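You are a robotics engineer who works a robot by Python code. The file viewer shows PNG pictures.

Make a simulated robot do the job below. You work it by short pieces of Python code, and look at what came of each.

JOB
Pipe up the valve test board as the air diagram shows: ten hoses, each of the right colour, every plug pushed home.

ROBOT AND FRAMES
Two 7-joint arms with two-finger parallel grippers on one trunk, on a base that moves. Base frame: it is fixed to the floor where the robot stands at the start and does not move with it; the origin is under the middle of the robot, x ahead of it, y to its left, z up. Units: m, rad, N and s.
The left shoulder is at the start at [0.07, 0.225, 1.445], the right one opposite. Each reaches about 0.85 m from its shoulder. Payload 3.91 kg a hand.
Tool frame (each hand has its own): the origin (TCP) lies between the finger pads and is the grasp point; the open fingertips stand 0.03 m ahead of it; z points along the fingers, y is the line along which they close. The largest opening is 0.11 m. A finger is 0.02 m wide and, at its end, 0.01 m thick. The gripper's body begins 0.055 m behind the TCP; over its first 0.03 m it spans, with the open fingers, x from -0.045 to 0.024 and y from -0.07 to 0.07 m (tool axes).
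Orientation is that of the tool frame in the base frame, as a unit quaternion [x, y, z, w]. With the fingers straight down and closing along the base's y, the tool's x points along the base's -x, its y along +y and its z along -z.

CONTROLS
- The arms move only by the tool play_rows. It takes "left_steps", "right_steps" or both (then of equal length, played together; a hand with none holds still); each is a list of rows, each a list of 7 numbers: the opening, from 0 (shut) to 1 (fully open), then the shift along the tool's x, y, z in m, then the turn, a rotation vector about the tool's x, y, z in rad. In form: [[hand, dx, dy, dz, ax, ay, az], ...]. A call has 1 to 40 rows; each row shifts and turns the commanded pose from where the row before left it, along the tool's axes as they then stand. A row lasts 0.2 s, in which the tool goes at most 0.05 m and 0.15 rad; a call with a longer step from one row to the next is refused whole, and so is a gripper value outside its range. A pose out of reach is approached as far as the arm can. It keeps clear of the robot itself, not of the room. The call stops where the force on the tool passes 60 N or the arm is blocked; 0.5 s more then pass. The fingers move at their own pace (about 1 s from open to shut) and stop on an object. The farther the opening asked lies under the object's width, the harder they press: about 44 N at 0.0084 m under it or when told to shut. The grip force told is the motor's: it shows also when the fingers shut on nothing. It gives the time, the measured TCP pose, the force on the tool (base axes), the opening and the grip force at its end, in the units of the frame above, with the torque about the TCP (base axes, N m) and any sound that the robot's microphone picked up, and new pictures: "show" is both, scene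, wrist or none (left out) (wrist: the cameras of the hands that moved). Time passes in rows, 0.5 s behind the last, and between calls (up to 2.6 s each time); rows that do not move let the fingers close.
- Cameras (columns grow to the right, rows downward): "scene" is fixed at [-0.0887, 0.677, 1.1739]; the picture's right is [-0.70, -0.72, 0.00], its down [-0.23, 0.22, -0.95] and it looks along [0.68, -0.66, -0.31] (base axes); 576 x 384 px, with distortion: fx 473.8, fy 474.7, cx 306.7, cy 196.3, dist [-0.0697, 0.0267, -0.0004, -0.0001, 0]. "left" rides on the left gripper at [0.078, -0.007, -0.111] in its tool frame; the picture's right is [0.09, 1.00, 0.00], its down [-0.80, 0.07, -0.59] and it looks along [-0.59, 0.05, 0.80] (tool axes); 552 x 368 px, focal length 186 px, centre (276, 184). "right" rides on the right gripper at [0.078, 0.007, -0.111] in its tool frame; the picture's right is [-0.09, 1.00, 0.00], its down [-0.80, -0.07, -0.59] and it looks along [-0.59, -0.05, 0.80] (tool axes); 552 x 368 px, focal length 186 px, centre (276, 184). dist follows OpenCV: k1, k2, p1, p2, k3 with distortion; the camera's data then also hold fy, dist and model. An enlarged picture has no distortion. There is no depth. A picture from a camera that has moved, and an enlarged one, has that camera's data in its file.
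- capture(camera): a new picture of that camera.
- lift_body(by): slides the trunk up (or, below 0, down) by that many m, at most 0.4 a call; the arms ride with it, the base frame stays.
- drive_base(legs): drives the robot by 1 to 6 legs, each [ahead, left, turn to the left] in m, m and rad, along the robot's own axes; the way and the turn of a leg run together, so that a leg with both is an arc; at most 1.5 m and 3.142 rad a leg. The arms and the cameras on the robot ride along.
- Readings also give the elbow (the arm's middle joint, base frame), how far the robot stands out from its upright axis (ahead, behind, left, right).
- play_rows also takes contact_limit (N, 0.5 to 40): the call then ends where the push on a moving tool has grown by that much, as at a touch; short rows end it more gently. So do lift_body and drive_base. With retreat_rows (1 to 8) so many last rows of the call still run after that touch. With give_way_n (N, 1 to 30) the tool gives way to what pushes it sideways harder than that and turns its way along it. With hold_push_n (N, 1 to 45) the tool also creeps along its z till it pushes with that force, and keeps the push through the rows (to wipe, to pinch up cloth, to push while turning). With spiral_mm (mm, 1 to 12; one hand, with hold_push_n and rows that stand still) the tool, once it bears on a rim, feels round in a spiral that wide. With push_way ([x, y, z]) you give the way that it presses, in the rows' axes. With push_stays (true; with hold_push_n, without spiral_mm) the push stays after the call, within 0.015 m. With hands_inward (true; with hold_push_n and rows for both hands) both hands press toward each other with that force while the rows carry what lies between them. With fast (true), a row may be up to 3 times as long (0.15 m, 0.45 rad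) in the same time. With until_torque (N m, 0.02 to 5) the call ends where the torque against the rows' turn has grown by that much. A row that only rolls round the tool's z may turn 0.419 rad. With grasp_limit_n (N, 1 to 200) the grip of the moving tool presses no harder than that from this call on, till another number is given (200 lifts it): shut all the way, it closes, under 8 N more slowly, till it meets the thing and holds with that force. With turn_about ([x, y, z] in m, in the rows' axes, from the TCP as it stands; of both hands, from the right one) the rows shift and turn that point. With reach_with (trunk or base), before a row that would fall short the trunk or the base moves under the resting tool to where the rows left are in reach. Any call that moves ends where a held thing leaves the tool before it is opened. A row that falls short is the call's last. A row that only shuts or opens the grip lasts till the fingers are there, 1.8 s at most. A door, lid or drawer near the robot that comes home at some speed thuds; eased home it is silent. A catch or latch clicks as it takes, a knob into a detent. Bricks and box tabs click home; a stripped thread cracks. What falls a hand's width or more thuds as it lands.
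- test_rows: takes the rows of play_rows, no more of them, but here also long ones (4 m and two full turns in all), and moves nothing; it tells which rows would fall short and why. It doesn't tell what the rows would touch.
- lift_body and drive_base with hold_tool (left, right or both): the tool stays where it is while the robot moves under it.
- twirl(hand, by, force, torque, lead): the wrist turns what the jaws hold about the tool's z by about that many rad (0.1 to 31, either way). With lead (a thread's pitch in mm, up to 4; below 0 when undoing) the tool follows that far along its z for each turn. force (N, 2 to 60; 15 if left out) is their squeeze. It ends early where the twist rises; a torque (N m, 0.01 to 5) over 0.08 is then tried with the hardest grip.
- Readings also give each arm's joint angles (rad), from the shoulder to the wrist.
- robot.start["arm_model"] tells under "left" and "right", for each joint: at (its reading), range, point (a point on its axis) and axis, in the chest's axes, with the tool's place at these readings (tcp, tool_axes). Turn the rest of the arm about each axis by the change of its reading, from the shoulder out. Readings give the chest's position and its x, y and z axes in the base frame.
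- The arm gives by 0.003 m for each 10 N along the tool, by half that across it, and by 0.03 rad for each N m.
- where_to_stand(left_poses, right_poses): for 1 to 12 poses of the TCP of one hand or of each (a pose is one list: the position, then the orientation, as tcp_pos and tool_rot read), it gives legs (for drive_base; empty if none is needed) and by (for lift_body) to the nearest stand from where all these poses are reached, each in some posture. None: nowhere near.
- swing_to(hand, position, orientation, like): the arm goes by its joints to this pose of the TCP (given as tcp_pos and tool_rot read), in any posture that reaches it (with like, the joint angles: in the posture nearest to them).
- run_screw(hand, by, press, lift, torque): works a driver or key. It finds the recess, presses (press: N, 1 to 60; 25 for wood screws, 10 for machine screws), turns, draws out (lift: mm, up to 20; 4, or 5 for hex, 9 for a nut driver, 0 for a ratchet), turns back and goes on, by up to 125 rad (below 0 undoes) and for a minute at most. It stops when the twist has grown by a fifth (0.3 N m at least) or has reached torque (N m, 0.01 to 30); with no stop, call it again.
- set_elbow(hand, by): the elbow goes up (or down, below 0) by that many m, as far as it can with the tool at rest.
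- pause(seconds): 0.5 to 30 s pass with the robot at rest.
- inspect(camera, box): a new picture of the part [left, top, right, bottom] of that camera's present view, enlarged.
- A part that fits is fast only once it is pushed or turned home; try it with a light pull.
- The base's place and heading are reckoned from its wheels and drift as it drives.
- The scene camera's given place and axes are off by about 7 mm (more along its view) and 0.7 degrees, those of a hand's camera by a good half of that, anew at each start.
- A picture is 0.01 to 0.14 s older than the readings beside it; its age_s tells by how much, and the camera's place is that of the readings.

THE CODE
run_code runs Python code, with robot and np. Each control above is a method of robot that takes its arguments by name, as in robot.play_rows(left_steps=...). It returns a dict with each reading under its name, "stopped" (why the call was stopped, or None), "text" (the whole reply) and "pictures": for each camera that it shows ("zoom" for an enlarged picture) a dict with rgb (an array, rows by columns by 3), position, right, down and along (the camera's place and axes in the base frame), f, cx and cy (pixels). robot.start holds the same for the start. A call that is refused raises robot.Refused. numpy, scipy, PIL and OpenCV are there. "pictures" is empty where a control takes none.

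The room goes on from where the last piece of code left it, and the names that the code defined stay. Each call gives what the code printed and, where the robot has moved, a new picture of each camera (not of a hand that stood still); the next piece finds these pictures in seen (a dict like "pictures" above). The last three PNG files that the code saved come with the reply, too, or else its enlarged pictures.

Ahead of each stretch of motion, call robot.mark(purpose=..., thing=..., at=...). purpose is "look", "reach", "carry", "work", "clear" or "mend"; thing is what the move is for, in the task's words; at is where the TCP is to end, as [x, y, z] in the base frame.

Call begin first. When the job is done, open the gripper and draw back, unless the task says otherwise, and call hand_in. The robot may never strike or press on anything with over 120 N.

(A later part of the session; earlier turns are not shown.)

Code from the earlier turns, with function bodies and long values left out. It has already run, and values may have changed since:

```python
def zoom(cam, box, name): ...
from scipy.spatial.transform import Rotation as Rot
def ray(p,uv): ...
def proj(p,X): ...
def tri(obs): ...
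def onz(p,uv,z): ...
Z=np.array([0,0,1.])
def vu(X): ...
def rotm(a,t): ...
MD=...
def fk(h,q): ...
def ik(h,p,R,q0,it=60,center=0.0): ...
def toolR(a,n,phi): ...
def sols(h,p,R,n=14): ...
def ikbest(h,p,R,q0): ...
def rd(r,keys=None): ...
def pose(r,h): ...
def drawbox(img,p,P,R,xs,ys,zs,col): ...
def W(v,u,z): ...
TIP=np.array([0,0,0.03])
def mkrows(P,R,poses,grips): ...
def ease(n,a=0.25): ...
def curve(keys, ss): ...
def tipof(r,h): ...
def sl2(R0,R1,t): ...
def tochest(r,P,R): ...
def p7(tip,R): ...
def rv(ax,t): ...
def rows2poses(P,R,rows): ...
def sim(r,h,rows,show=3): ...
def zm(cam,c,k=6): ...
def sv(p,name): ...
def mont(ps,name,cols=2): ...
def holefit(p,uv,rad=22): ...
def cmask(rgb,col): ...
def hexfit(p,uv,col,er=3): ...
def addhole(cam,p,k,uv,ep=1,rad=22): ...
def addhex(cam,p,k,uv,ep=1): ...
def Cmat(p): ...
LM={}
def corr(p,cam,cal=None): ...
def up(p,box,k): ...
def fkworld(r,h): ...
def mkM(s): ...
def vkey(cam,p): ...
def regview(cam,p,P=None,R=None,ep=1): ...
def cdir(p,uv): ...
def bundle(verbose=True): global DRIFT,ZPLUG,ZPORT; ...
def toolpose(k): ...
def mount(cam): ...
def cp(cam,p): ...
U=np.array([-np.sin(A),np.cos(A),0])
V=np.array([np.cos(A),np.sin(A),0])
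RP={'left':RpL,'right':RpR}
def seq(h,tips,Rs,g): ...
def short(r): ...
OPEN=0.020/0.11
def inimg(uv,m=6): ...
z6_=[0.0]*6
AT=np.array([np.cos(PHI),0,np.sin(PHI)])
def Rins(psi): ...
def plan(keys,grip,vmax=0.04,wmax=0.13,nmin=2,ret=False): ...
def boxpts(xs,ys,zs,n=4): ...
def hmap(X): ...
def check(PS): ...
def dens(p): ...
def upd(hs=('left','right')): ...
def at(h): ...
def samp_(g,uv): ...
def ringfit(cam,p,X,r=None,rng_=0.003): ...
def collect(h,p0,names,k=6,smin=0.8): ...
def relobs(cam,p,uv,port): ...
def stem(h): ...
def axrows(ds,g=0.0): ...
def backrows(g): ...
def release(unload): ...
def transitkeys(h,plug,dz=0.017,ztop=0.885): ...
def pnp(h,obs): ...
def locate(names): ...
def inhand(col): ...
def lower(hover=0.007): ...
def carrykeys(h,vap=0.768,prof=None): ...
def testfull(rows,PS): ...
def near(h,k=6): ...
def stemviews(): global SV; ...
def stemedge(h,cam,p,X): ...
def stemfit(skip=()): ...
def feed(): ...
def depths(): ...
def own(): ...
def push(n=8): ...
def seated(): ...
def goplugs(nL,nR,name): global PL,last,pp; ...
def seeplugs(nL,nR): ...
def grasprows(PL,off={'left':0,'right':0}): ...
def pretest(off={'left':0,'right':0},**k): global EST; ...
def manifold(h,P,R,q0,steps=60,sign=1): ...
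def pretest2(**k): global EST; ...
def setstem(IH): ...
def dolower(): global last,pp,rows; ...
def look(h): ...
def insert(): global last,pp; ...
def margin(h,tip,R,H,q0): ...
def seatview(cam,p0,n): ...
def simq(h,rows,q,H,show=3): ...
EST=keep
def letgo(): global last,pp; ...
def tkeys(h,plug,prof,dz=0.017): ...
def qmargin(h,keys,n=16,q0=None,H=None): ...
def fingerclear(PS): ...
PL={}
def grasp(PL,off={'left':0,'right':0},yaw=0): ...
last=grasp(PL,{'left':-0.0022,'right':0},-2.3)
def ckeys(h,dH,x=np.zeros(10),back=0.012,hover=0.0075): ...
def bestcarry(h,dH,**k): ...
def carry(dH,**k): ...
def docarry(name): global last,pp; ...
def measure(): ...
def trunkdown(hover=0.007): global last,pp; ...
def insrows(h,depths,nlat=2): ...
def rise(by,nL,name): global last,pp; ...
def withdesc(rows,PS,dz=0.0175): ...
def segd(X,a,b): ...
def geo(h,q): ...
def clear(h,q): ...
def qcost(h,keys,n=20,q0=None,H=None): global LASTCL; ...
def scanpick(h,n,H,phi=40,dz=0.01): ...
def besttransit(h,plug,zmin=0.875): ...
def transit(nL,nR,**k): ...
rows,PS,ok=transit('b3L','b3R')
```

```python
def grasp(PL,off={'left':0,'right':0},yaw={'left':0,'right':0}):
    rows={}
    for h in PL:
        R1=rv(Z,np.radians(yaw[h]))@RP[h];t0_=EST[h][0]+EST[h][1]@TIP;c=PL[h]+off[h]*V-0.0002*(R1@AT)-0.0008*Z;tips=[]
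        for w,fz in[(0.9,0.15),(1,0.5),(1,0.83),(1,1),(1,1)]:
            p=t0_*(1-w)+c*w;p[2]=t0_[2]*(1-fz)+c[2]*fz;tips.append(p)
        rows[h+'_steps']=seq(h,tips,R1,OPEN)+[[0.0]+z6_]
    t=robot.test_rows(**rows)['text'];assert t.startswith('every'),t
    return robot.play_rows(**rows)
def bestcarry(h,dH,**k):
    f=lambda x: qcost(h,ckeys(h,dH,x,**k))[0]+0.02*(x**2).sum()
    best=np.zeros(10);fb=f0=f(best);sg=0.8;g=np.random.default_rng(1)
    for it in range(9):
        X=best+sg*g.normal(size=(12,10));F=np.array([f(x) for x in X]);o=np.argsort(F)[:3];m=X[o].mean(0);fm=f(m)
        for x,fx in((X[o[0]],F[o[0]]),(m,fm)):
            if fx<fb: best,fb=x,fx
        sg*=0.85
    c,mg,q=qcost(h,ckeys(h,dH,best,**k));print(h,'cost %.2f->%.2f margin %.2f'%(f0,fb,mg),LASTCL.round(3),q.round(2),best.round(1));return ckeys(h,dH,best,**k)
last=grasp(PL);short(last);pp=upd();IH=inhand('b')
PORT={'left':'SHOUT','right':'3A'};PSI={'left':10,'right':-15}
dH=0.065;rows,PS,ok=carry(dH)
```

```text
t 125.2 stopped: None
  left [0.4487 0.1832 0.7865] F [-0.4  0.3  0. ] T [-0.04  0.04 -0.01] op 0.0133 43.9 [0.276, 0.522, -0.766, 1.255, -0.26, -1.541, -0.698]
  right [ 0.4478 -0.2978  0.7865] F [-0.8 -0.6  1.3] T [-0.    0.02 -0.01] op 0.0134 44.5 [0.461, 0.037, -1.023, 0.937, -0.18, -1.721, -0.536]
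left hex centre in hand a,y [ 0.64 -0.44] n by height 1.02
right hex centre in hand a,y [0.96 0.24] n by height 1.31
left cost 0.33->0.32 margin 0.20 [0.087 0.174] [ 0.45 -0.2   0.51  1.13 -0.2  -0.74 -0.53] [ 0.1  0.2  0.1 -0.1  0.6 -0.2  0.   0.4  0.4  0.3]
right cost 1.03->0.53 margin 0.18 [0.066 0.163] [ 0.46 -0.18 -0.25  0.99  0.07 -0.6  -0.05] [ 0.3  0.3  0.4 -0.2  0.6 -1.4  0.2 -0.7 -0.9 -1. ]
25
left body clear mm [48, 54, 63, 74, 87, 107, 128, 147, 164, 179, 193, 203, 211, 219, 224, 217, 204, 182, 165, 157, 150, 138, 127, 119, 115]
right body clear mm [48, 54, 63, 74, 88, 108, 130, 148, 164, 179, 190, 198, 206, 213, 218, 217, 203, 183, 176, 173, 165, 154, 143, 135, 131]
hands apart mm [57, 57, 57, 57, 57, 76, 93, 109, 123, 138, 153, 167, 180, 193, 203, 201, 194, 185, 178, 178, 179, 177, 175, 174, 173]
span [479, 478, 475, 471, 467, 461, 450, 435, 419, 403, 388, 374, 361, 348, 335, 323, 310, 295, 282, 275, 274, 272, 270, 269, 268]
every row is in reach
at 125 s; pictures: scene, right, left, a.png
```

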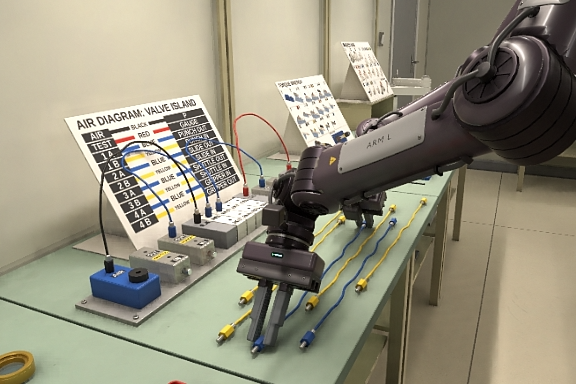

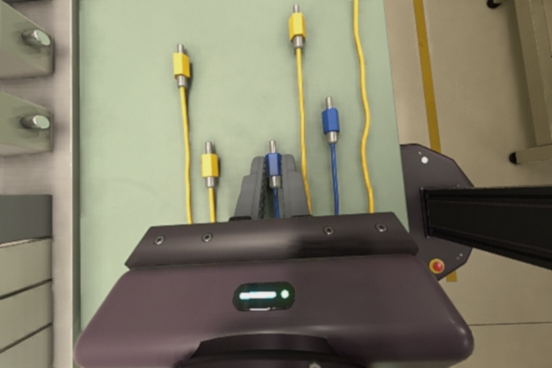

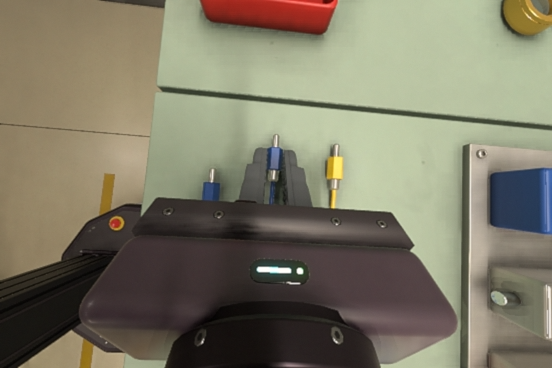

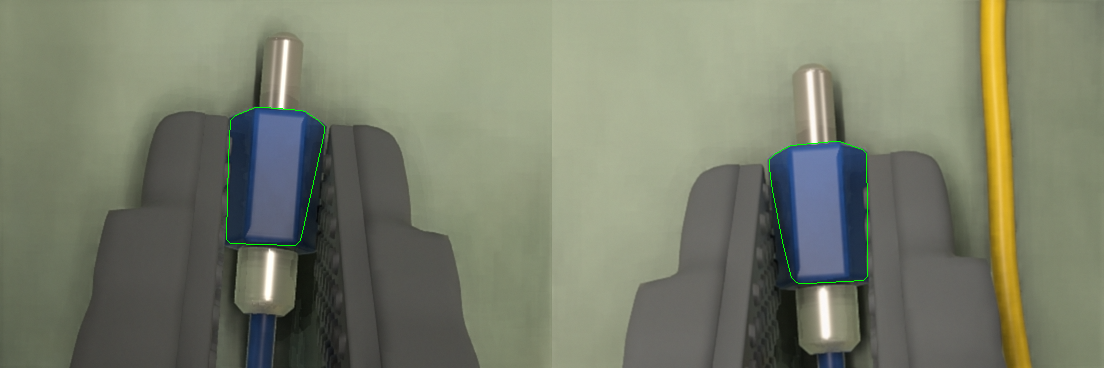

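```python
if ok: docarry('blue')
```

```text
t 126.8 stopped: stopped in row 6 (right hand): the arm was blocked (arm near the robot's body); the commanded pose is now the measured one
  left [0.4496 0.1792 0.8185] F [-0.2  0.1 -0.1] T [-0.   -0.01  0.04] op 0.0133 43.8 [0.201, 0.536, -0.63, 1.401, -0.288, -1.611, -0.717]
  right [ 0.448  -0.2923  0.8178] F [-0.2  1.2  0.6] T [ 0.    0.   -0.02] op 0.0134 44.0 [0.422, 0.091, -0.967, 1.122, -0.185, -1.805, -0.529]
  stops so far : 1
  stopped in row 6 (right hand) : the arm was blocked (arm near the robot's body); the commanded pose is now the measured one
at 127 s; pictures: scene, right, left, a.png
```

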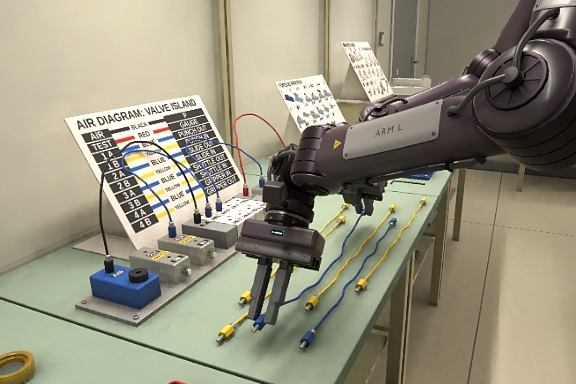

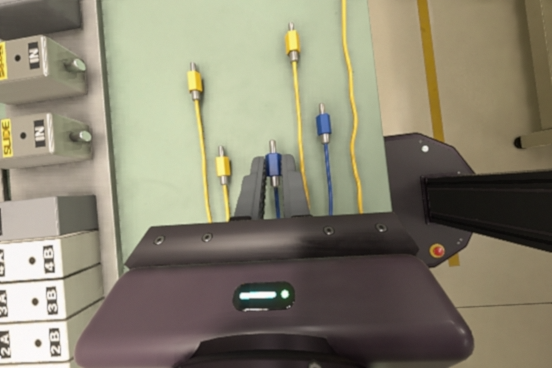

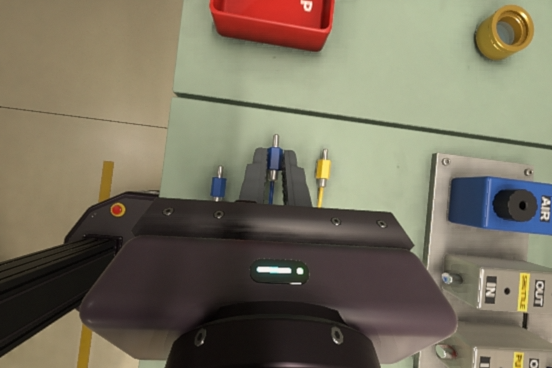

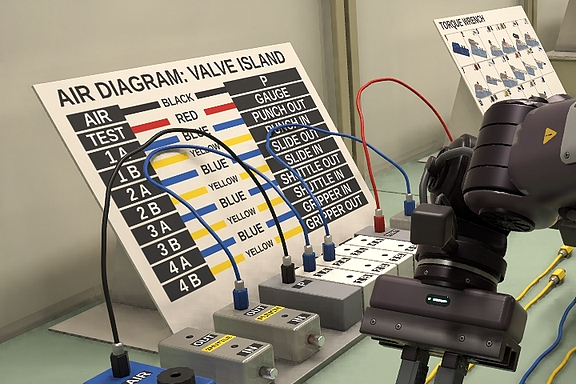

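```python
print(geo('right',last['right_joint angles']),geo('right',[0.449,0.068,-1.014,1.028,-0.183,-1.775,-0.534]))
def qcost(h,keys,n=20,q0=None,H=None):
    P,R=EST[h];q=np.array(last[h+'_joint angles'] if q0 is None else q0);m=MD[h]['rng'].copy();m[3,0]=0.1;mg=[];L=0;cl=[]
    for Pn,Rn in curve([(0,P+R@TIP,R)]+keys,np.linspace(0,1,n+1)[1:]):
        p,Rc=tochest(last,Pn,Rn);q2,e=ik(h,p+[-0.004,0,0.002+(0 if H is None else last['chest position'][2]-H)],Rc,q,it=10)
        L+=np.sum((q2-q)**2);q=q2;mg.append(np.minimum(q-m[:,0],m[:,1]-q)-e*20);cl.append(clear(h,q))
    mg=np.array(mg);cl=np.array(cl);global LASTCL;LASTCL=cl.min(0)
    return (np.maximum(0,np.array([.4,.25,.5,.3,.7,.3,.5])-mg)**2).sum()/n*10+L*n*0.05+((np.maximum(0,0.078-cl[:,0])*100)**2).mean()*4+((np.maximum(0,0.17-cl[:,1])*40)**2).mean()*3,mg.min(),q
def ckeys(h,dH,x=np.zeros(16),back=0.012,hover=0.0075,up=0.03):
    P,R=EST[h];a=at(h);b=vu(LM[PORT[h]]);R1=Rins(PSI[h]);Rt=rv(U,np.radians(6))@R1;ze=b[2]+0.0227+hover+dH;ks=[]
    for i,(s,fv,fu,z,fr) in enumerate([(0.13,max(0,0.04+0.02*x[13]),0.07,a[2]+up,0.07+0.02*x[14]),(0.42,0.34+0.05*x[0],0.42+0.04*x[1],0.912+0.004*x[15],0.45),(0.70,0.76+0.04*x[2],0.78+0.04*x[3],0.955,0.87),(0.88,1,0.97,max(ze+0.004,0.95),1)]):
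        Rk=sl2(R,Rt,max(0,fr))
        if i in(1,2): Rk=Rot.from_rotvec(x[1+3*i:4+3*i]*0.08).as_matrix()@Rk
        if i==0: Rk=Rot.from_rotvec(x[10:13]*0.035).as_matrix()@Rk
        ks.append((s,W(a[0]+(b[0]+back-a[0])*fv,a[1]+(b[1]-a[1])*fu,z),Rk))
    return ks+[(1,W(b[0],b[1],ze),R1)]
def bestcarry(h,dH,**k):
    f=lambda x: qcost(h,ckeys(h,dH,x,**k))[0]+0.015*(x**2).sum()
    best=np.zeros(16);fb=f0=f(best);sg=0.8;g=np.random.default_rng(1)
    for it in range(12):
        X=best+sg*g.normal(size=(14,16));F=np.array([f(x) for x in X]);o=np.argsort(F)[:4];m=X[o].mean(0);fm=f(m)
        for x,fx in((X[o[0]],F[o[0]]),(m,fm)):
            if fx<fb: best,fb=x,fx
        sg*=0.87
    c,mg,q=qcost(h,ckeys(h,dH,best,**k));print(h,'cost %.2f->%.2f margin %.2f'%(f0,fb,mg),LASTCL.round(3),q.round(2),best.round(1));return ckeys(h,dH,best,**k)
def clearlist(rows):
    for h in('left','right'):
        Q=simq(h,rows[h+'_steps'],last[h+'_joint angles'],last['chest position'][2],0);print(h,'cam',[int(clear(h,q)[0]*1000) for q in Q],'elbow min',int(min(clear(h,q)[1] for q in Q)*1000))
rows,PS,ok=carry(dH,up=0.02);clearlist(rows)
```

```text
cam-forearm 0.068 body-forearm 0.078 elbow [ 0.199 -0.235 -0.268] j5pt [ 0.393 -0.045 -0.356] cam-forearm 0.070 body-forearm 0.080 elbow [ 0.206 -0.228 -0.265] j5pt [ 0.394 -0.041 -0.371]
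left cost 0.26->0.25 margin 0.20 [0.087 0.175] [ 0.45 -0.2   0.51  1.14 -0.2  -0.74 -0.53] [ 0.6 -0.   0.3  0.3  0.4 -0.2  0.2  0.4  0.2  0.2  0.1 -0.1  0.1 -0.   0.2  0.1]
right cost 2.24->0.85 margin 0.21 [0.07  0.164] [ 0.46 -0.18 -0.25  0.99  0.07 -0.6  -0.04] [ 0.8  0.1  0.2 -0.3  0.3 -0.8  1.  -1.2 -1.4 -0.6  2.5  1.4  1.9  1.   1.2 -0.1]
24
left body clear mm [81, 85, 90, 97, 107, 124, 140, 157, 173, 187, 198, 206, 213, 219, 214, 203, 179, 162, 154, 146, 136, 126, 119, 115]
right body clear mm [82, 87, 95, 105, 118, 132, 146, 161, 175, 188, 195, 201, 207, 212, 214, 208, 184, 172, 170, 162, 152, 142, 135, 131]
hands apart mm [62, 68, 77, 89, 104, 117, 128, 138, 147, 157, 169, 182, 193, 200, 201, 192, 185, 178, 177, 179, 177, 175, 174, 173]
span [470, 469, 466, 462, 456, 447, 435, 421, 406, 392, 378, 365, 351, 337, 324, 311, 297, 284, 275, 274, 272, 270, 269, 268]
every row is in reach
left cam [87, 87, 87, 87, 87, 88, 89, 90, 90, 91, 93, 95, 98, 101, 105, 110, 114, 118, 122, 125, 129, 131, 133, 134] elbow min 174
right cam [68, 68, 70, 72, 74, 75, 75, 76, 78, 80, 82, 85, 89, 95, 101, 108, 114, 120, 125, 129, 132, 135, 137, 138] elbow min 163
at 127 s; pictures: scene
```

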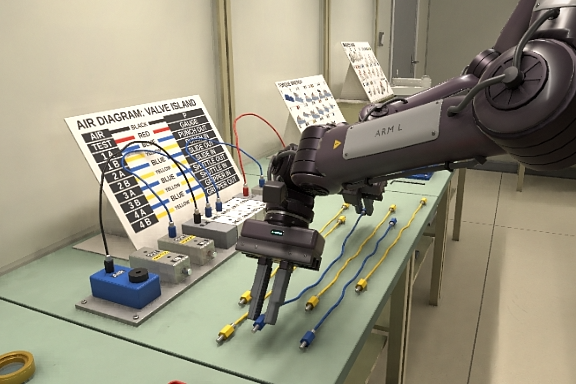

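```python
if ok: docarry('blue')
```

```text
t 132.9 stopped: None
  left [0.7324 0.0764 0.9217] F [ 0.4 -0.1  0.4] T [-0.01  0.03 -0.03] op 0.0133 44.1 [0.445, -0.192, 0.492, 1.14, -0.204, -0.737, -0.506]
  right [ 0.7328 -0.1914  0.921 ] F [-0.8  0.1  0.3] T [ 0.   -0.02 -0.01] op 0.0134 44.2 [0.457, -0.169, -0.269, 0.993, 0.068, -0.6, -0.024]
  stops so far : 1
at 133 s; pictures: scene, right, left, a.png
```

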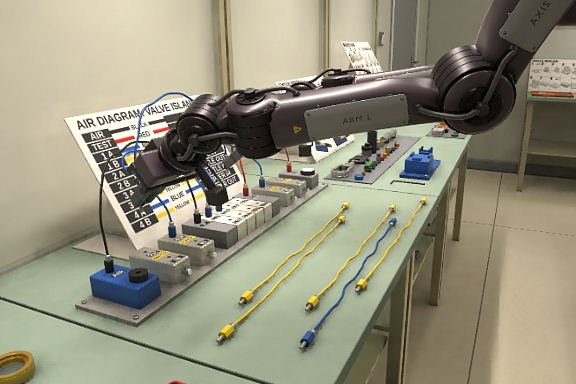

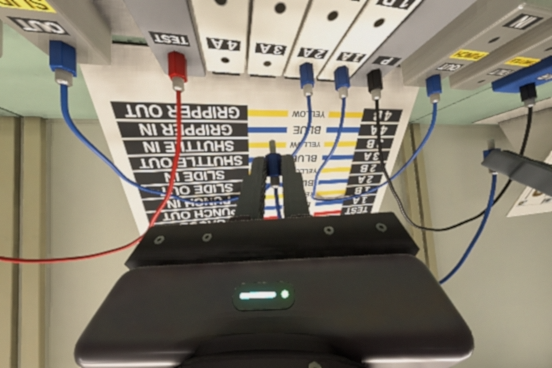

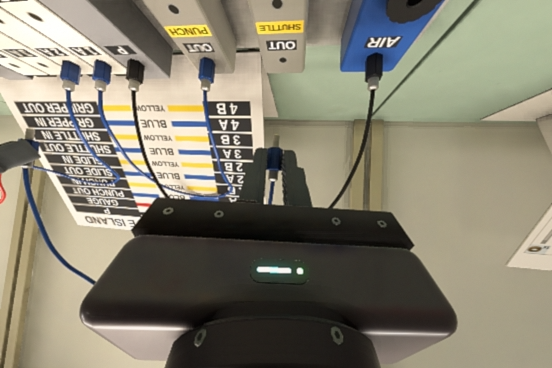

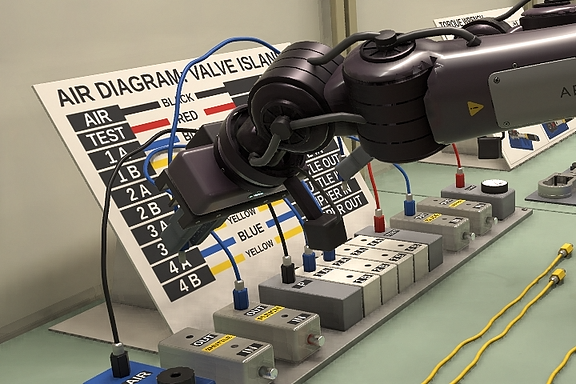

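```python
trunkdown()
```

```text
t 134.2 stopped: None
  left [0.7324 0.0763 0.8554] F [-0.1 -0.5 -0.2] T [-0.01 -0.01 -0.01] op 0.0133 44.4 [0.445, -0.194, 0.492, 1.141, -0.201, -0.737, -0.508]
  right [ 0.7323 -0.1921  0.857 ] F [ 0.   0.  -0.3] T [ 0.05 -0.01 -0.01] op 0.0134 43.6 [0.457, -0.157, -0.286, 0.998, 0.065, -0.604, -0.002]
  stops so far : 1
H 1.3092
left pnp ['SHOUT', 'SHIN', 'PUIN', '1B', '3A'] [ 0.3  0.  -0.6 -1.1 -0.2  0.8] cost 3.7
right pnp ['3A', '4A', '3B', '4B', '2B', '1B'] [-0.7 -1.2 -0.7  0.6  0.7 -0.8] cost 4.2
left stem-hole [-1.7 -1.2  6.8]
right stem-hole [-3.3 -1.4  6.9]
  left left off -0.23 sc 0.72 ring 0.95 [-1.   -0.04] True
  left right off 1.00 sc 0.76 ring 0.55 [-0.31 -0.95] False
  left scene off -0.65 sc 0.97 ring 0.97 [-0.81  0.59] True
left in hand a,y,n [22.54  0.25 -0.51] resid [ 0.5 -0.7  0.   0.1]
  right right off 0.10 sc 0.93 ring 0.93 [-1.    0.05] True
  right left off -1.00 sc 0.94 ring 0.96 [-0.25  0.97] True
  right scene off -0.95 sc 0.90 ring 0.97 [-0.31  0.95] True
right in hand a,y,n [22.86 -0.14 -0.54] resid [-0.3 -1.  -0.1  0.1 -0. ]
left stem-hole [-1.  -1.1  6.8]
right stem-hole [-2.2 -1.2  6.9]
at 135 s; pictures: scene, right, left, b.png, a.png
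```

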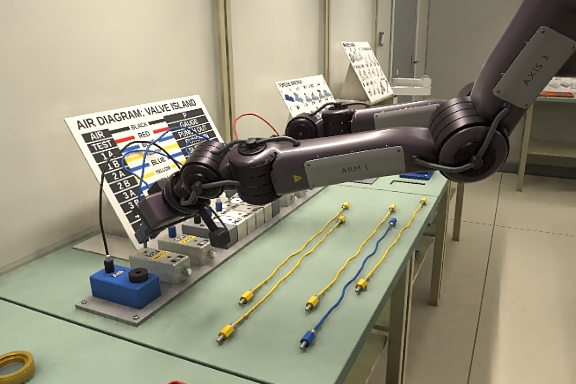

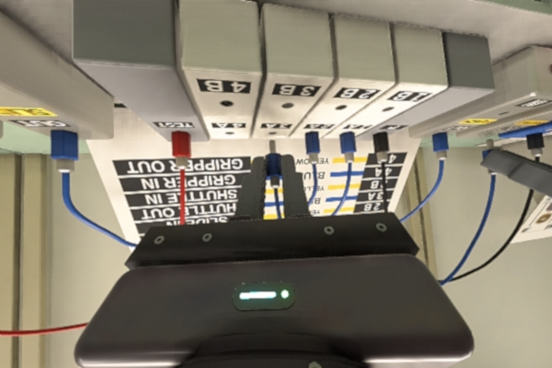

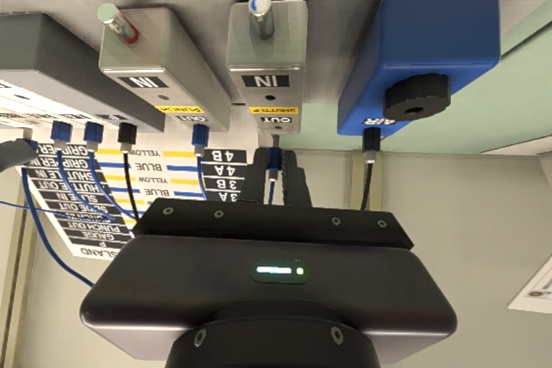

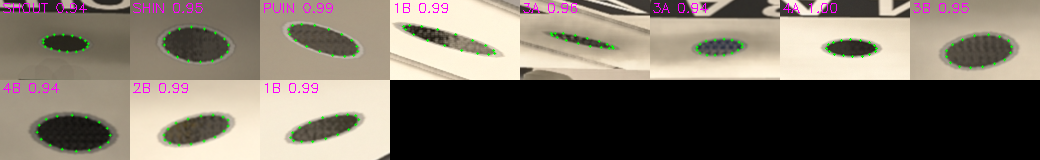

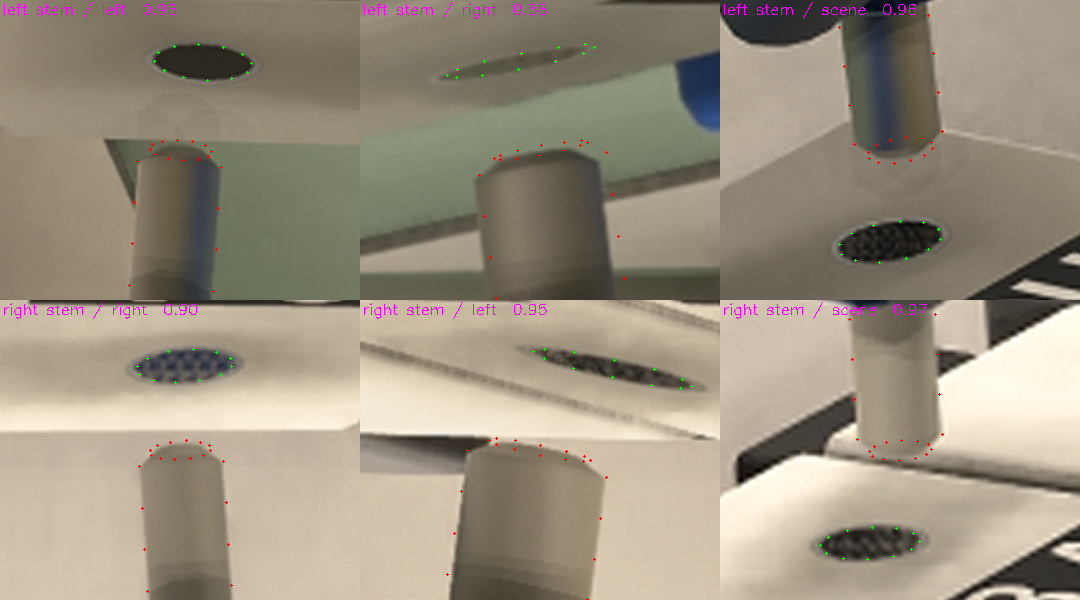

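```python
insert()
```

```text
t 136.3 stopped: None
  left [0.7342 0.0777 0.8447] F [-0.5  0.6  1.9] T [ 0.02 -0.02  0.04] op 0.0133 43.9 [0.452, -0.182, 0.497, 1.091, -0.206, -0.691, -0.513]
  right [ 0.7356 -0.191   0.8462] F [-0.4 -0.9  2.5] T [-0.05  0.02 -0.01] op 0.0134 44.1 [0.482, -0.164, -0.291, 0.929, 0.073, -0.557, -0.002]
  stops so far : 1
stem-hole {'left': array([ 0.8, -0.4, -3.5]), 'right': array([ 1.6,  0.4, -3.5])}
t 138.2 stopped: None
  left [0.7342 0.0787 0.8366] F [-4.1  2.4 17.5] T [-0.06 -0.19  0.03] op 0.0133 44.2 [0.471, -0.159, 0.51, 1.011, -0.23, -0.623, -0.517]
  right [ 0.7346 -0.1913  0.835 ] F [-4.7 -2.  16.9] T [ 0.06 -0.25 -0.03] op 0.0134 43.9 [0.508, -0.169, -0.286, 0.845, 0.068, -0.48, 0.005]
  heard : snap, snap
  stops so far : 1
stem-hole {'left': array([  1.5,   0.3, -12.7]), 'right': array([  1.4,   0.1, -13.9])}
at 138 s; pictures: scene, right, left, a.png
```

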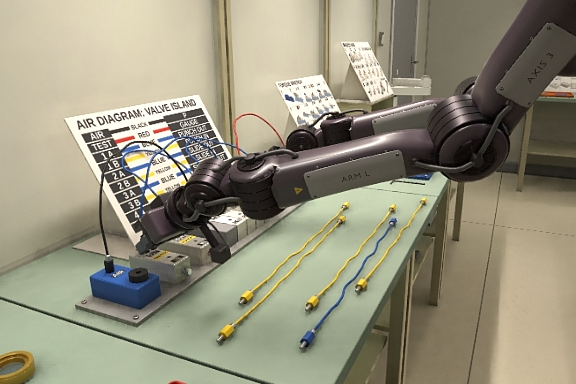

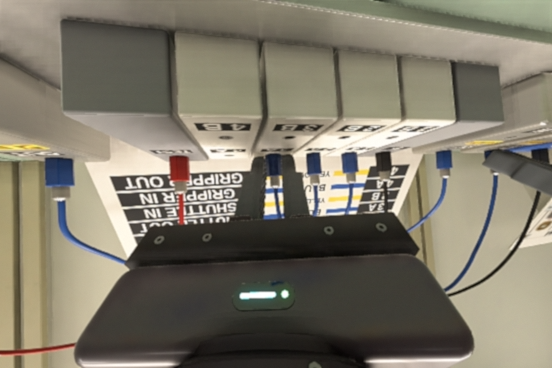

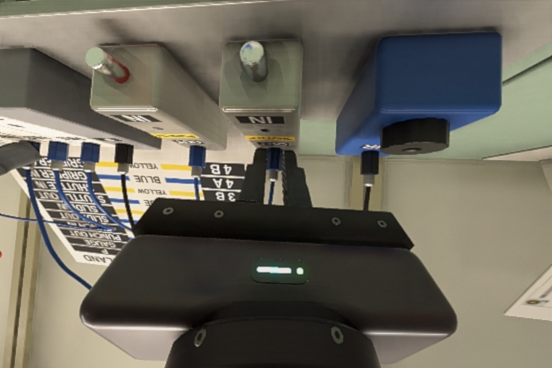

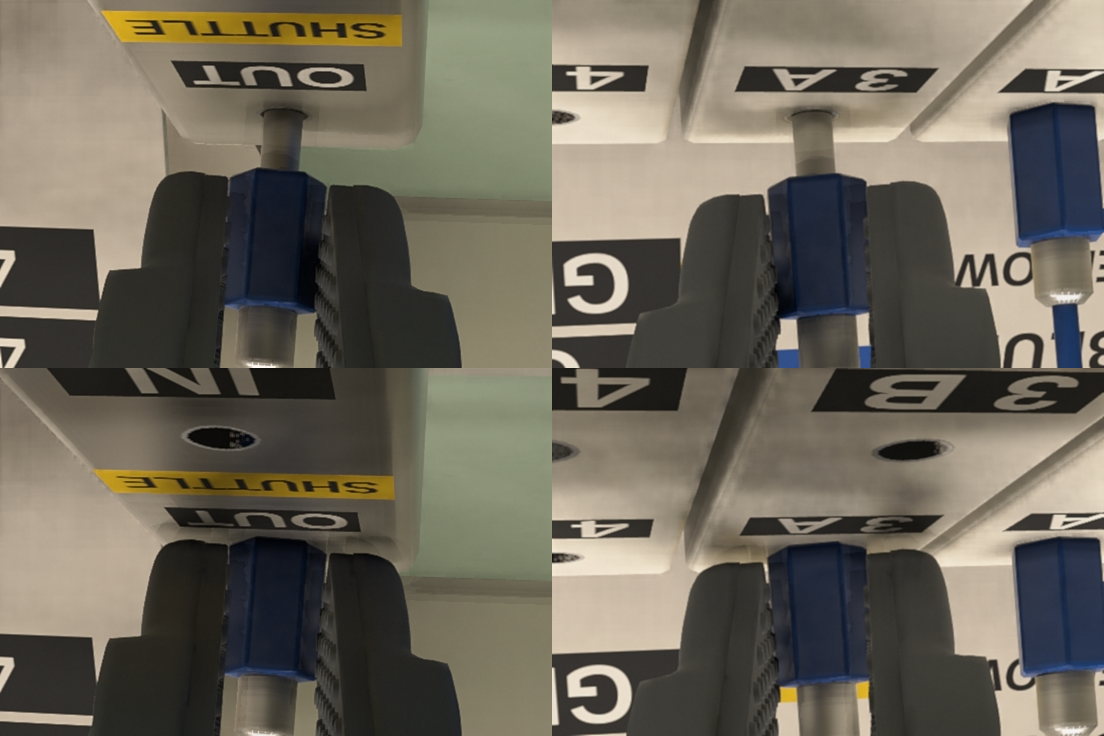

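```python
letgo()
```

```text
t 140.8 stopped: None
  left [0.7094 0.0812 0.8597] F [-0.2 -0.1 -0.9] T [ 0.    0.   -0.01] op 0.0205 0.1 [0.356, -0.183, 0.461, 1.26, -0.272, -0.763, -0.421]
  right [ 0.7114 -0.1961  0.8605] F [ 0.7 -0.3  0.5] T [ 0.01 -0.02  0.02] op 0.0203 0.0 [0.37, -0.136, -0.307, 1.136, 0.084, -0.644, -0.017]
  stops so far : 1
left pnp ['SHIN', 'PUIN', '1B', '2B'] [-0.8 -0.4  0.6 -1.2 -0.3 -0.5] cost 3.6
right pnp ['4A', '4B', '3B', '2B'] [-1.3 -0.7  0.4  0.1  0.1 -0.3] cost 3.7
at 141 s; pictures: scene, right, left, b.png, c.png, a.png
```

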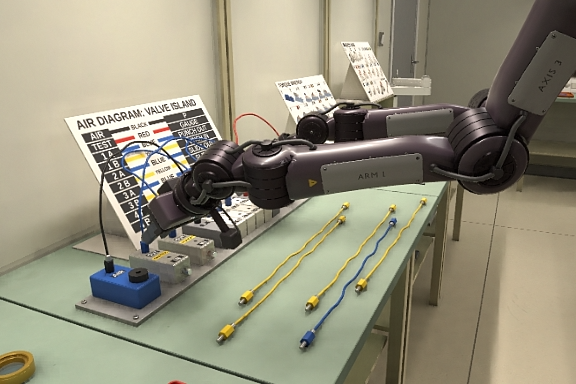

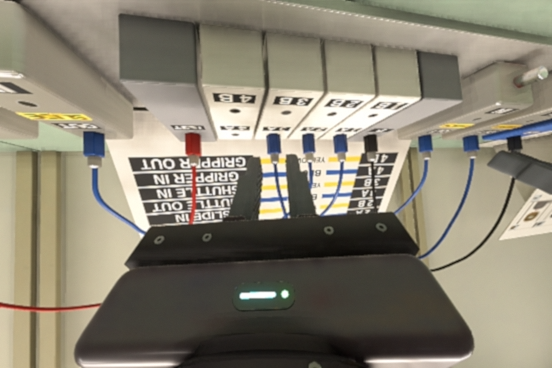

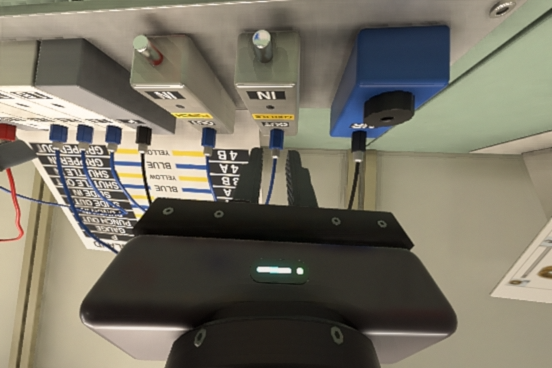

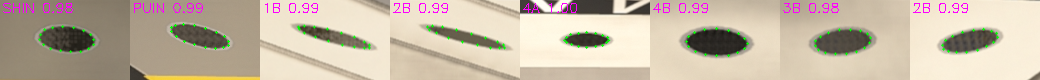

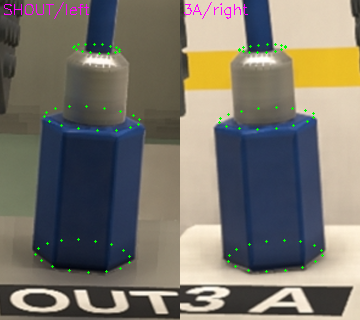

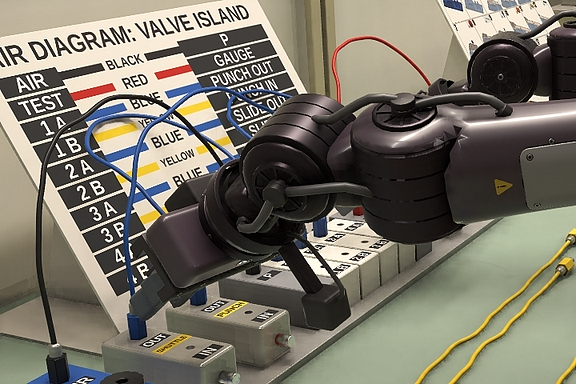

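```python
rise(0.13,'b4L','last blue')
rows,PS,ok=transit('b4L','b4R');clearlist(rows)
```

```text
t 142.9 stopped: None
  left [0.7098 0.0816 0.9913] F [ 0.5  1.2 -0.3] T [0.01 0.02 0.01] op 0.0205 0.1 [0.354, -0.178, 0.457, 1.258, -0.276, -0.761, -0.414]
  right [ 0.7117 -0.1949  0.9914] F [-0.1  0.8 -0.2] T [-0.01  0.03 -0.02] op 0.0203 0.1 [0.368, -0.138, -0.307, 1.136, 0.086, -0.642, -0.019]
  stops so far : 1
H 1.4396
left cost 0.26->0.23 margin 0.25 [0.091 0.188] [ 0.22  0.49 -0.93  1.24 -0.09 -1.51 -0.68] [-0.5  0.   0.5 -0.2 -0.4 -0.1  0.3 -0.  -0.1  0.6  0.   0.   0.6  0.3]
right cost 0.25->0.18 margin 0.30 [0.077 0.186] [ 0.35  0.15 -1.11  1.02 -0.04 -1.65 -0.57] [-0.7 -0.   0.2 -0.4 -0.3 -0.1  0.3 -0.6 -0.4 -0.5 -0.1 -0.3 -0.  -0.3]
21
left body clear mm [210, 209, 208, 207, 205, 194, 185, 176, 168, 160, 149, 137, 127, 116, 103, 91, 79, 71, 67, 64, 63]
right body clear mm [198, 206, 202, 198, 194, 183, 171, 161, 154, 149, 141, 131, 121, 111, 101, 89, 79, 71, 67, 64, 63]
hands apart mm [181, 183, 186, 191, 197, 204, 198, 186, 174, 162, 151, 139, 125, 110, 93, 80, 67, 57, 57, 57, 57]
left finger clear mm [152, 145, 133, 119, 119, 132, 119, 107, 96, 87, 77, 67, 59, 50, 43, 35, 29, 24, 20, 18, 16]
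right finger clear mm [152, 144, 132, 117, 111, 128, 114, 101, 91, 82, 73, 63, 54, 47, 40, 34, 29, 24, 20, 18, 16]
every row is in reach
left cam [130, 128, 125, 122, 118, 115, 112, 108, 106, 104, 102, 100, 98, 95, 93, 92, 91, 90, 91, 91, 91] elbow min 182
right cam [135, 133, 130, 126, 122, 117, 113, 108, 103, 97, 93, 88, 84, 81, 79, 78, 77, 77, 78, 78, 79] elbow min 179
at 143 s; pictures: scene, right, left
```

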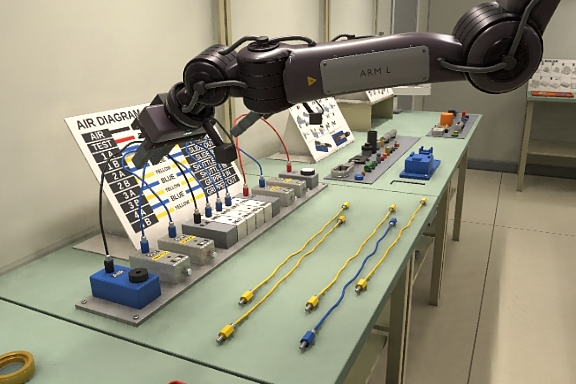

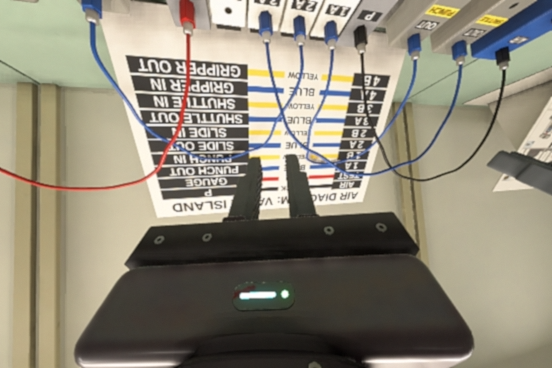

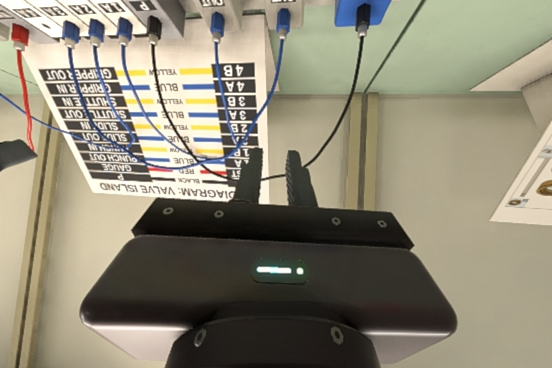

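```python
if ok: goplugs('b4L','b4R','last blue')
```

```text
t 147.4 stopped: None
  left [0.396  0.1486 0.8049] F [-0.3  0.6 -0.5] T [-0.02  0.02  0.04] op 0.0205 0.1 [0.227, 0.497, -0.929, 1.23, -0.131, -1.501, -0.641]
  right [ 0.3932 -0.3337  0.8059] F [0.4 0.1 0. ] T [0.01 0.02 0.  ] op 0.0203 0.0 [0.346, 0.154, -1.1, 1.026, -0.082, -1.649, -0.538]
  stops so far : 1
left b4L plug [0.3952 0.1471 0.7878] vs map [-1.4 -0.4 -0.1] from tip [ -1.4  -1.3 -17.5]
right b4R plug [ 0.3941 -0.3327  0.7878] vs map [-1.9  0.6 -0. ] from tip [ -0.1   1.  -18.4]
at 147 s; pictures: scene, right, left, a.png
```

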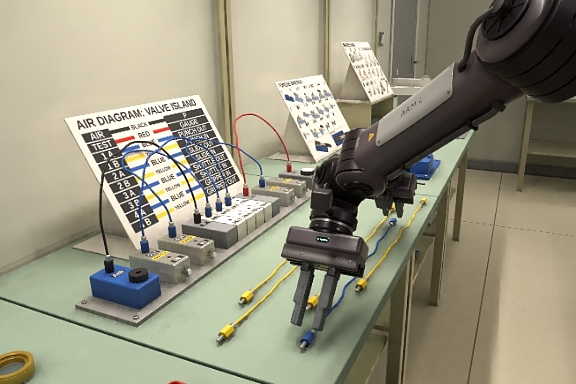

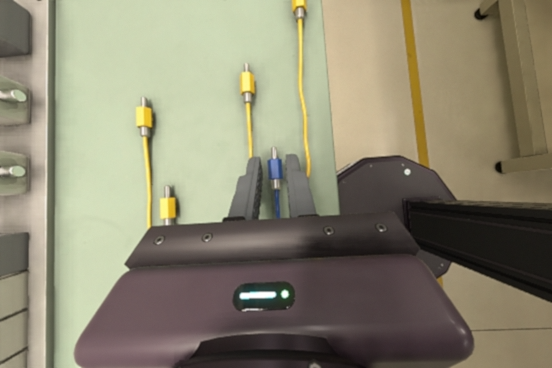

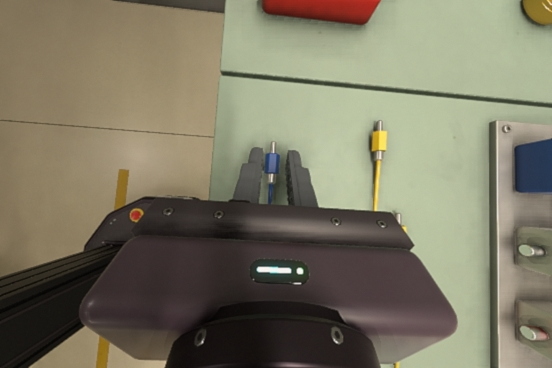

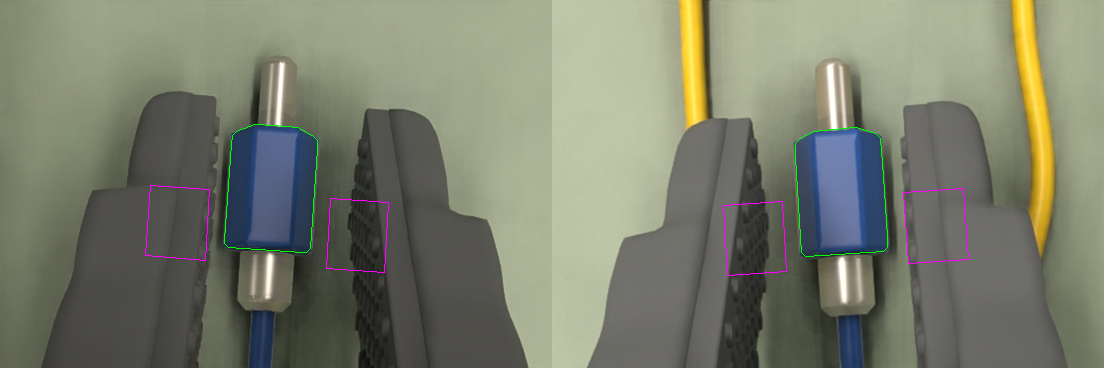

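```python
last=grasp(PL,{'left':0,'right':-0.0007});short(last);pp=upd();IH=inhand('b')
PORT={'left':'4A','right':'GRIN'};PSI={'left':16,'right':-14}
dH=0.13;rows,PS,ok=carry(dH,up=0.035);clearlist(rows);fingerclear(PS)
```

```text
t 150.0 stopped: None
  left [0.3936 0.1463 0.7875] F [ 0.5  0.1 -0.8] T [-0.   -0.01  0.01] op 0.0134 44.2 [0.248, 0.463, -0.967, 1.143, -0.117, -1.454, -0.627]
  right [ 0.3932 -0.3323  0.786 ] F [-0.1 -0.2 -0.7] T [-0.01  0.01  0.  ] op 0.0134 44.2 [0.361, 0.105, -1.119, 0.906, -0.073, -1.583, -0.529]
  stops so far : 1
left hex centre in hand a,y [1.17 0.03] n by height 0.23
right hex centre in hand a,y [ 1.1  -0.07] n by height 1.45
left cost 3.00->1.01 margin 0.20 [0.08  0.156] [ 0.61 -0.19 -0.57  0.78  0.12 -0.56  0.26] [-0.   0.2  0.1  1.5  2.8 -0.7  0.5  3.2 -1.7  1.2 -0.  -0.2 -0.2  0.4  0.6 -0. ]
right cost 0.53->0.39 margin 0.18 [0.079 0.167] [ 0.3  -0.22  0.53  1.34 -0.39 -0.82 -0.45] [ 0.6 -0.   0.4 -0.1 -0.1 -0.4  0.  -0.6 -0.4 -0.2  0.2  0.3  0.1  0.2  0.  -0.2]
27
left body clear mm [48, 53, 60, 70, 81, 96, 113, 128, 142, 156, 168, 178, 186, 189, 190, 192, 194, 190, 202, 198, 203, 206, 204, 202, 199, 197, 196]
right body clear mm [47, 52, 59, 69, 81, 97, 116, 135, 153, 169, 184, 196, 202, 206, 209, 213, 216, 219, 223, 228, 225, 217, 221, 217, 212, 209, 207]
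hands apart mm [56, 58, 60, 62, 65, 69, 74, 78, 81, 82, 84, 87, 95, 101, 105, 107, 109, 106, 107, 111, 116, 119, 116, 114, 113, 112, 112]
span [477, 476, 473, 468, 462, 452, 439, 424, 406, 388, 369, 351, 331, 308, 285, 263, 246, 234, 225, 217, 211, 207, 203, 202, 200, 199, 199]
every row is in reach
left cam [92, 92, 91, 90, 89, 88, 86, 84, 82, 81, 80, 81, 85, 91, 98, 106, 115, 123, 127, 130, 134, 137, 138, 139, 140, 141, 141] elbow min 156
right cam [81, 80, 79, 79, 78, 78, 79, 81, 83, 86, 89, 92, 97, 101, 105, 110, 114, 117, 118, 119, 120, 121, 124, 125, 127, 128, 128] elbow min 167
left finger clear mm [1, 5, 11, 18, 28, 40, 53, 68, 83, 97, 109, 120, 128, 134, 139, 145, 124, 115, 128, 142, 153, 156, 156, 155, 154, 153, 152]
right finger clear mm [0, 4, 10, 18, 27, 39, 54, 69, 85, 100, 113, 124, 132, 138, 144, 150, 157, 139, 135, 144, 154, 156, 156, 155, 154, 153, 152]
at 150 s; pictures: scene, right, left, a.png
```

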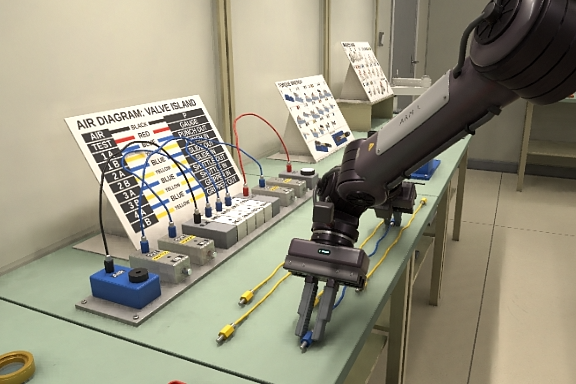

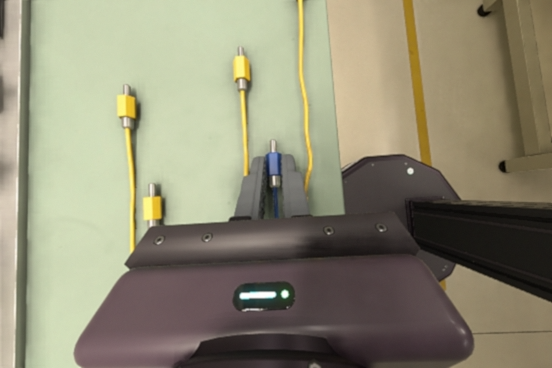

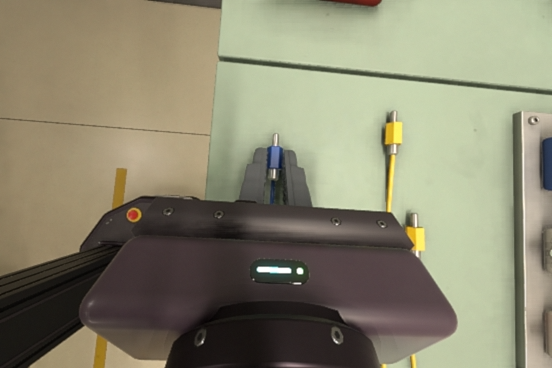

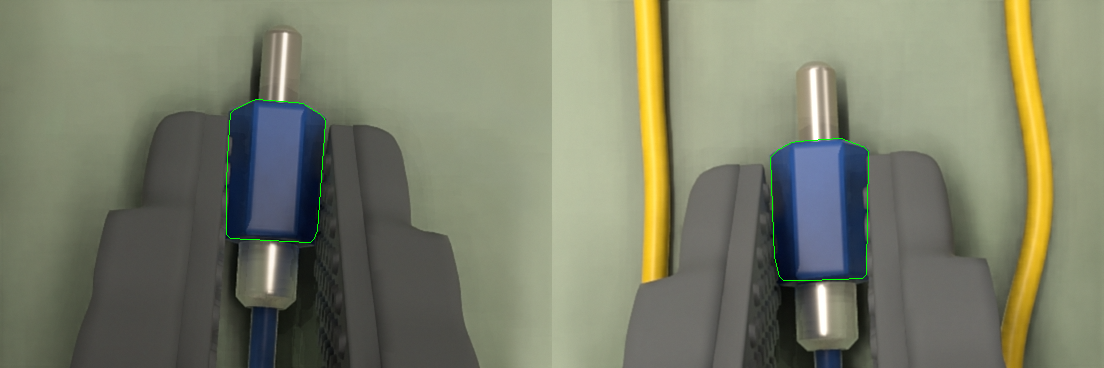

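```python
def docarry(name):
    global last,pp
    robot.mark(purpose='carry',thing='%s hose to %s and %s'%(name,PORT['left'],PORT['right']),at=(LM[PORT['left']]+0.03*Z-Rins(PSI['left'])@TIP).tolist())
    last=robot.play_rows(**rows);short(last);pp=upd();sv(zm('scene',(225,140),1.7),'a.png')
if ok: docarry('blue')
```

```text
t 156.6 stopped: None
  left [ 0.7338 -0.2275  0.9831] F [-0.2  1.1  0.1] T [-0.01  0.01  0.02] op 0.0134 43.8 [0.597, -0.202, -0.515, 0.784, 0.126, -0.552, 0.199]
  right [ 0.6817 -0.4214  0.9887] F [0.  0.  0.3] T [-0.01  0.02  0.02] op 0.0134 44.6 [0.274, -0.185, 0.466, 1.356, -0.398, -0.794, -0.375]
  stops so far : 1
at 157 s; pictures: scene, right, left, a.png
```

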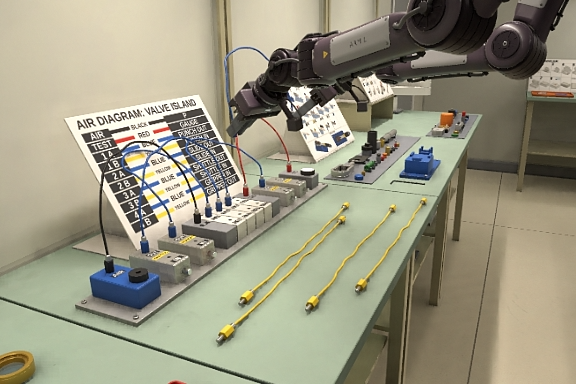

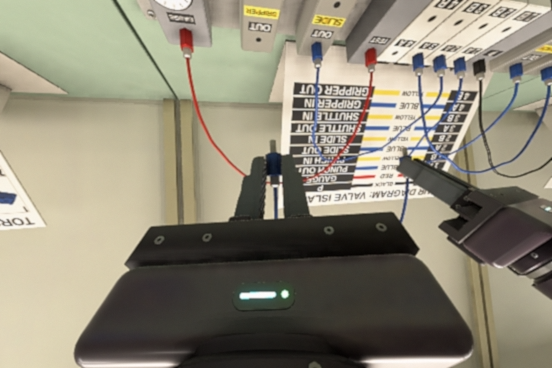

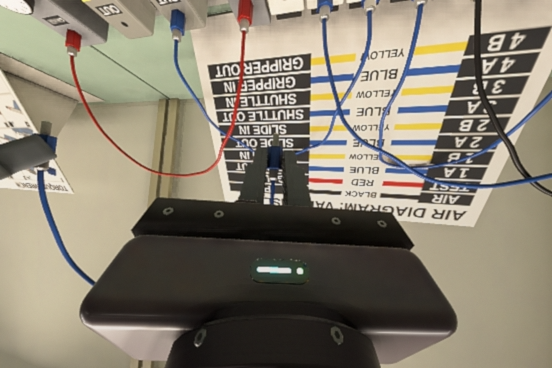

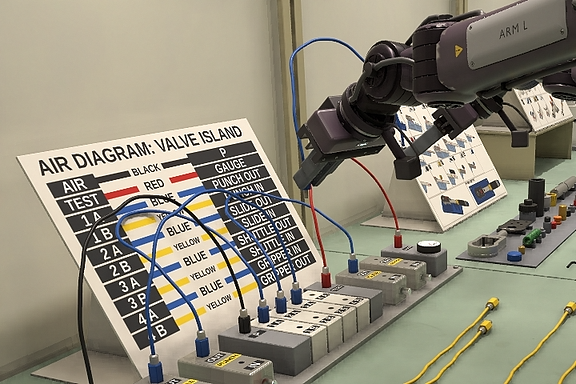

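```python
trunkdown(0.006)
```

```text
t 158.7 stopped: None
  left [ 0.7355 -0.227   0.8556] F [ 0.4 -0.4  0.3] T [-0.01 -0.01  0.01] op 0.0134 44.0 [0.6, -0.194, -0.531, 0.789, 0.12, -0.555, 0.218]
  right [ 0.6825 -0.4216  0.8602] F [-0.3 -0.8  0.3] T [0.03 0.01 0.  ] op 0.0134 44.1 [0.272, -0.183, 0.464, 1.358, -0.4, -0.796, -0.37]
  stops so far : 1
H 1.3096
left pnp ['4A', '4B', '3B', '2B', '1B', 'SLIN'] [-0.8  0.4 -0.5 -0.8 -0.3  1.4] cost 3.0
right pnp ['GRIN', 'GROUT', 'SLIN', '4B', '3B', '4A'] [-0.3 -1.  -0.9  0.8 -0.  -0.6] cost 65.4
left stem-hole [1.1 1.2 6.6]
right stem-hole [-0.9 -0.6 10. ]
  left left off -0.08 sc 0.98 ring 0.96 [-1.   -0.04] True
  left right off 0.27 sc 0.96 ring 0.72 [-0.46 -0.89] True
  left scene off -0.20 sc 0.71 ring 0.97 [-0.75  0.66] True
left in hand a,y,n [23.07  0.05 -0.87] resid [ 0.1 -0.3  0.3 -0.3 -0.3]
  right right off -0.33 sc 0.91 ring 0.98 [-1.    0.05] True
  right left off -1.38 sc 0.89 ring 0.77 [-0.19  0.98] True
  right scene off -1.60 sc 0.64 ring 0.07 [-0.2   0.98] False
right in hand a,y,n [23.    0.24 -0.69] resid [ 0.5 -1.3  0.1  0.2]
left stem-hole [1.4 1.2 6.6]
right stem-hole [ 0.4 -0.  10. ]
at 159 s; pictures: scene, right, left, b.png, a.png
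```

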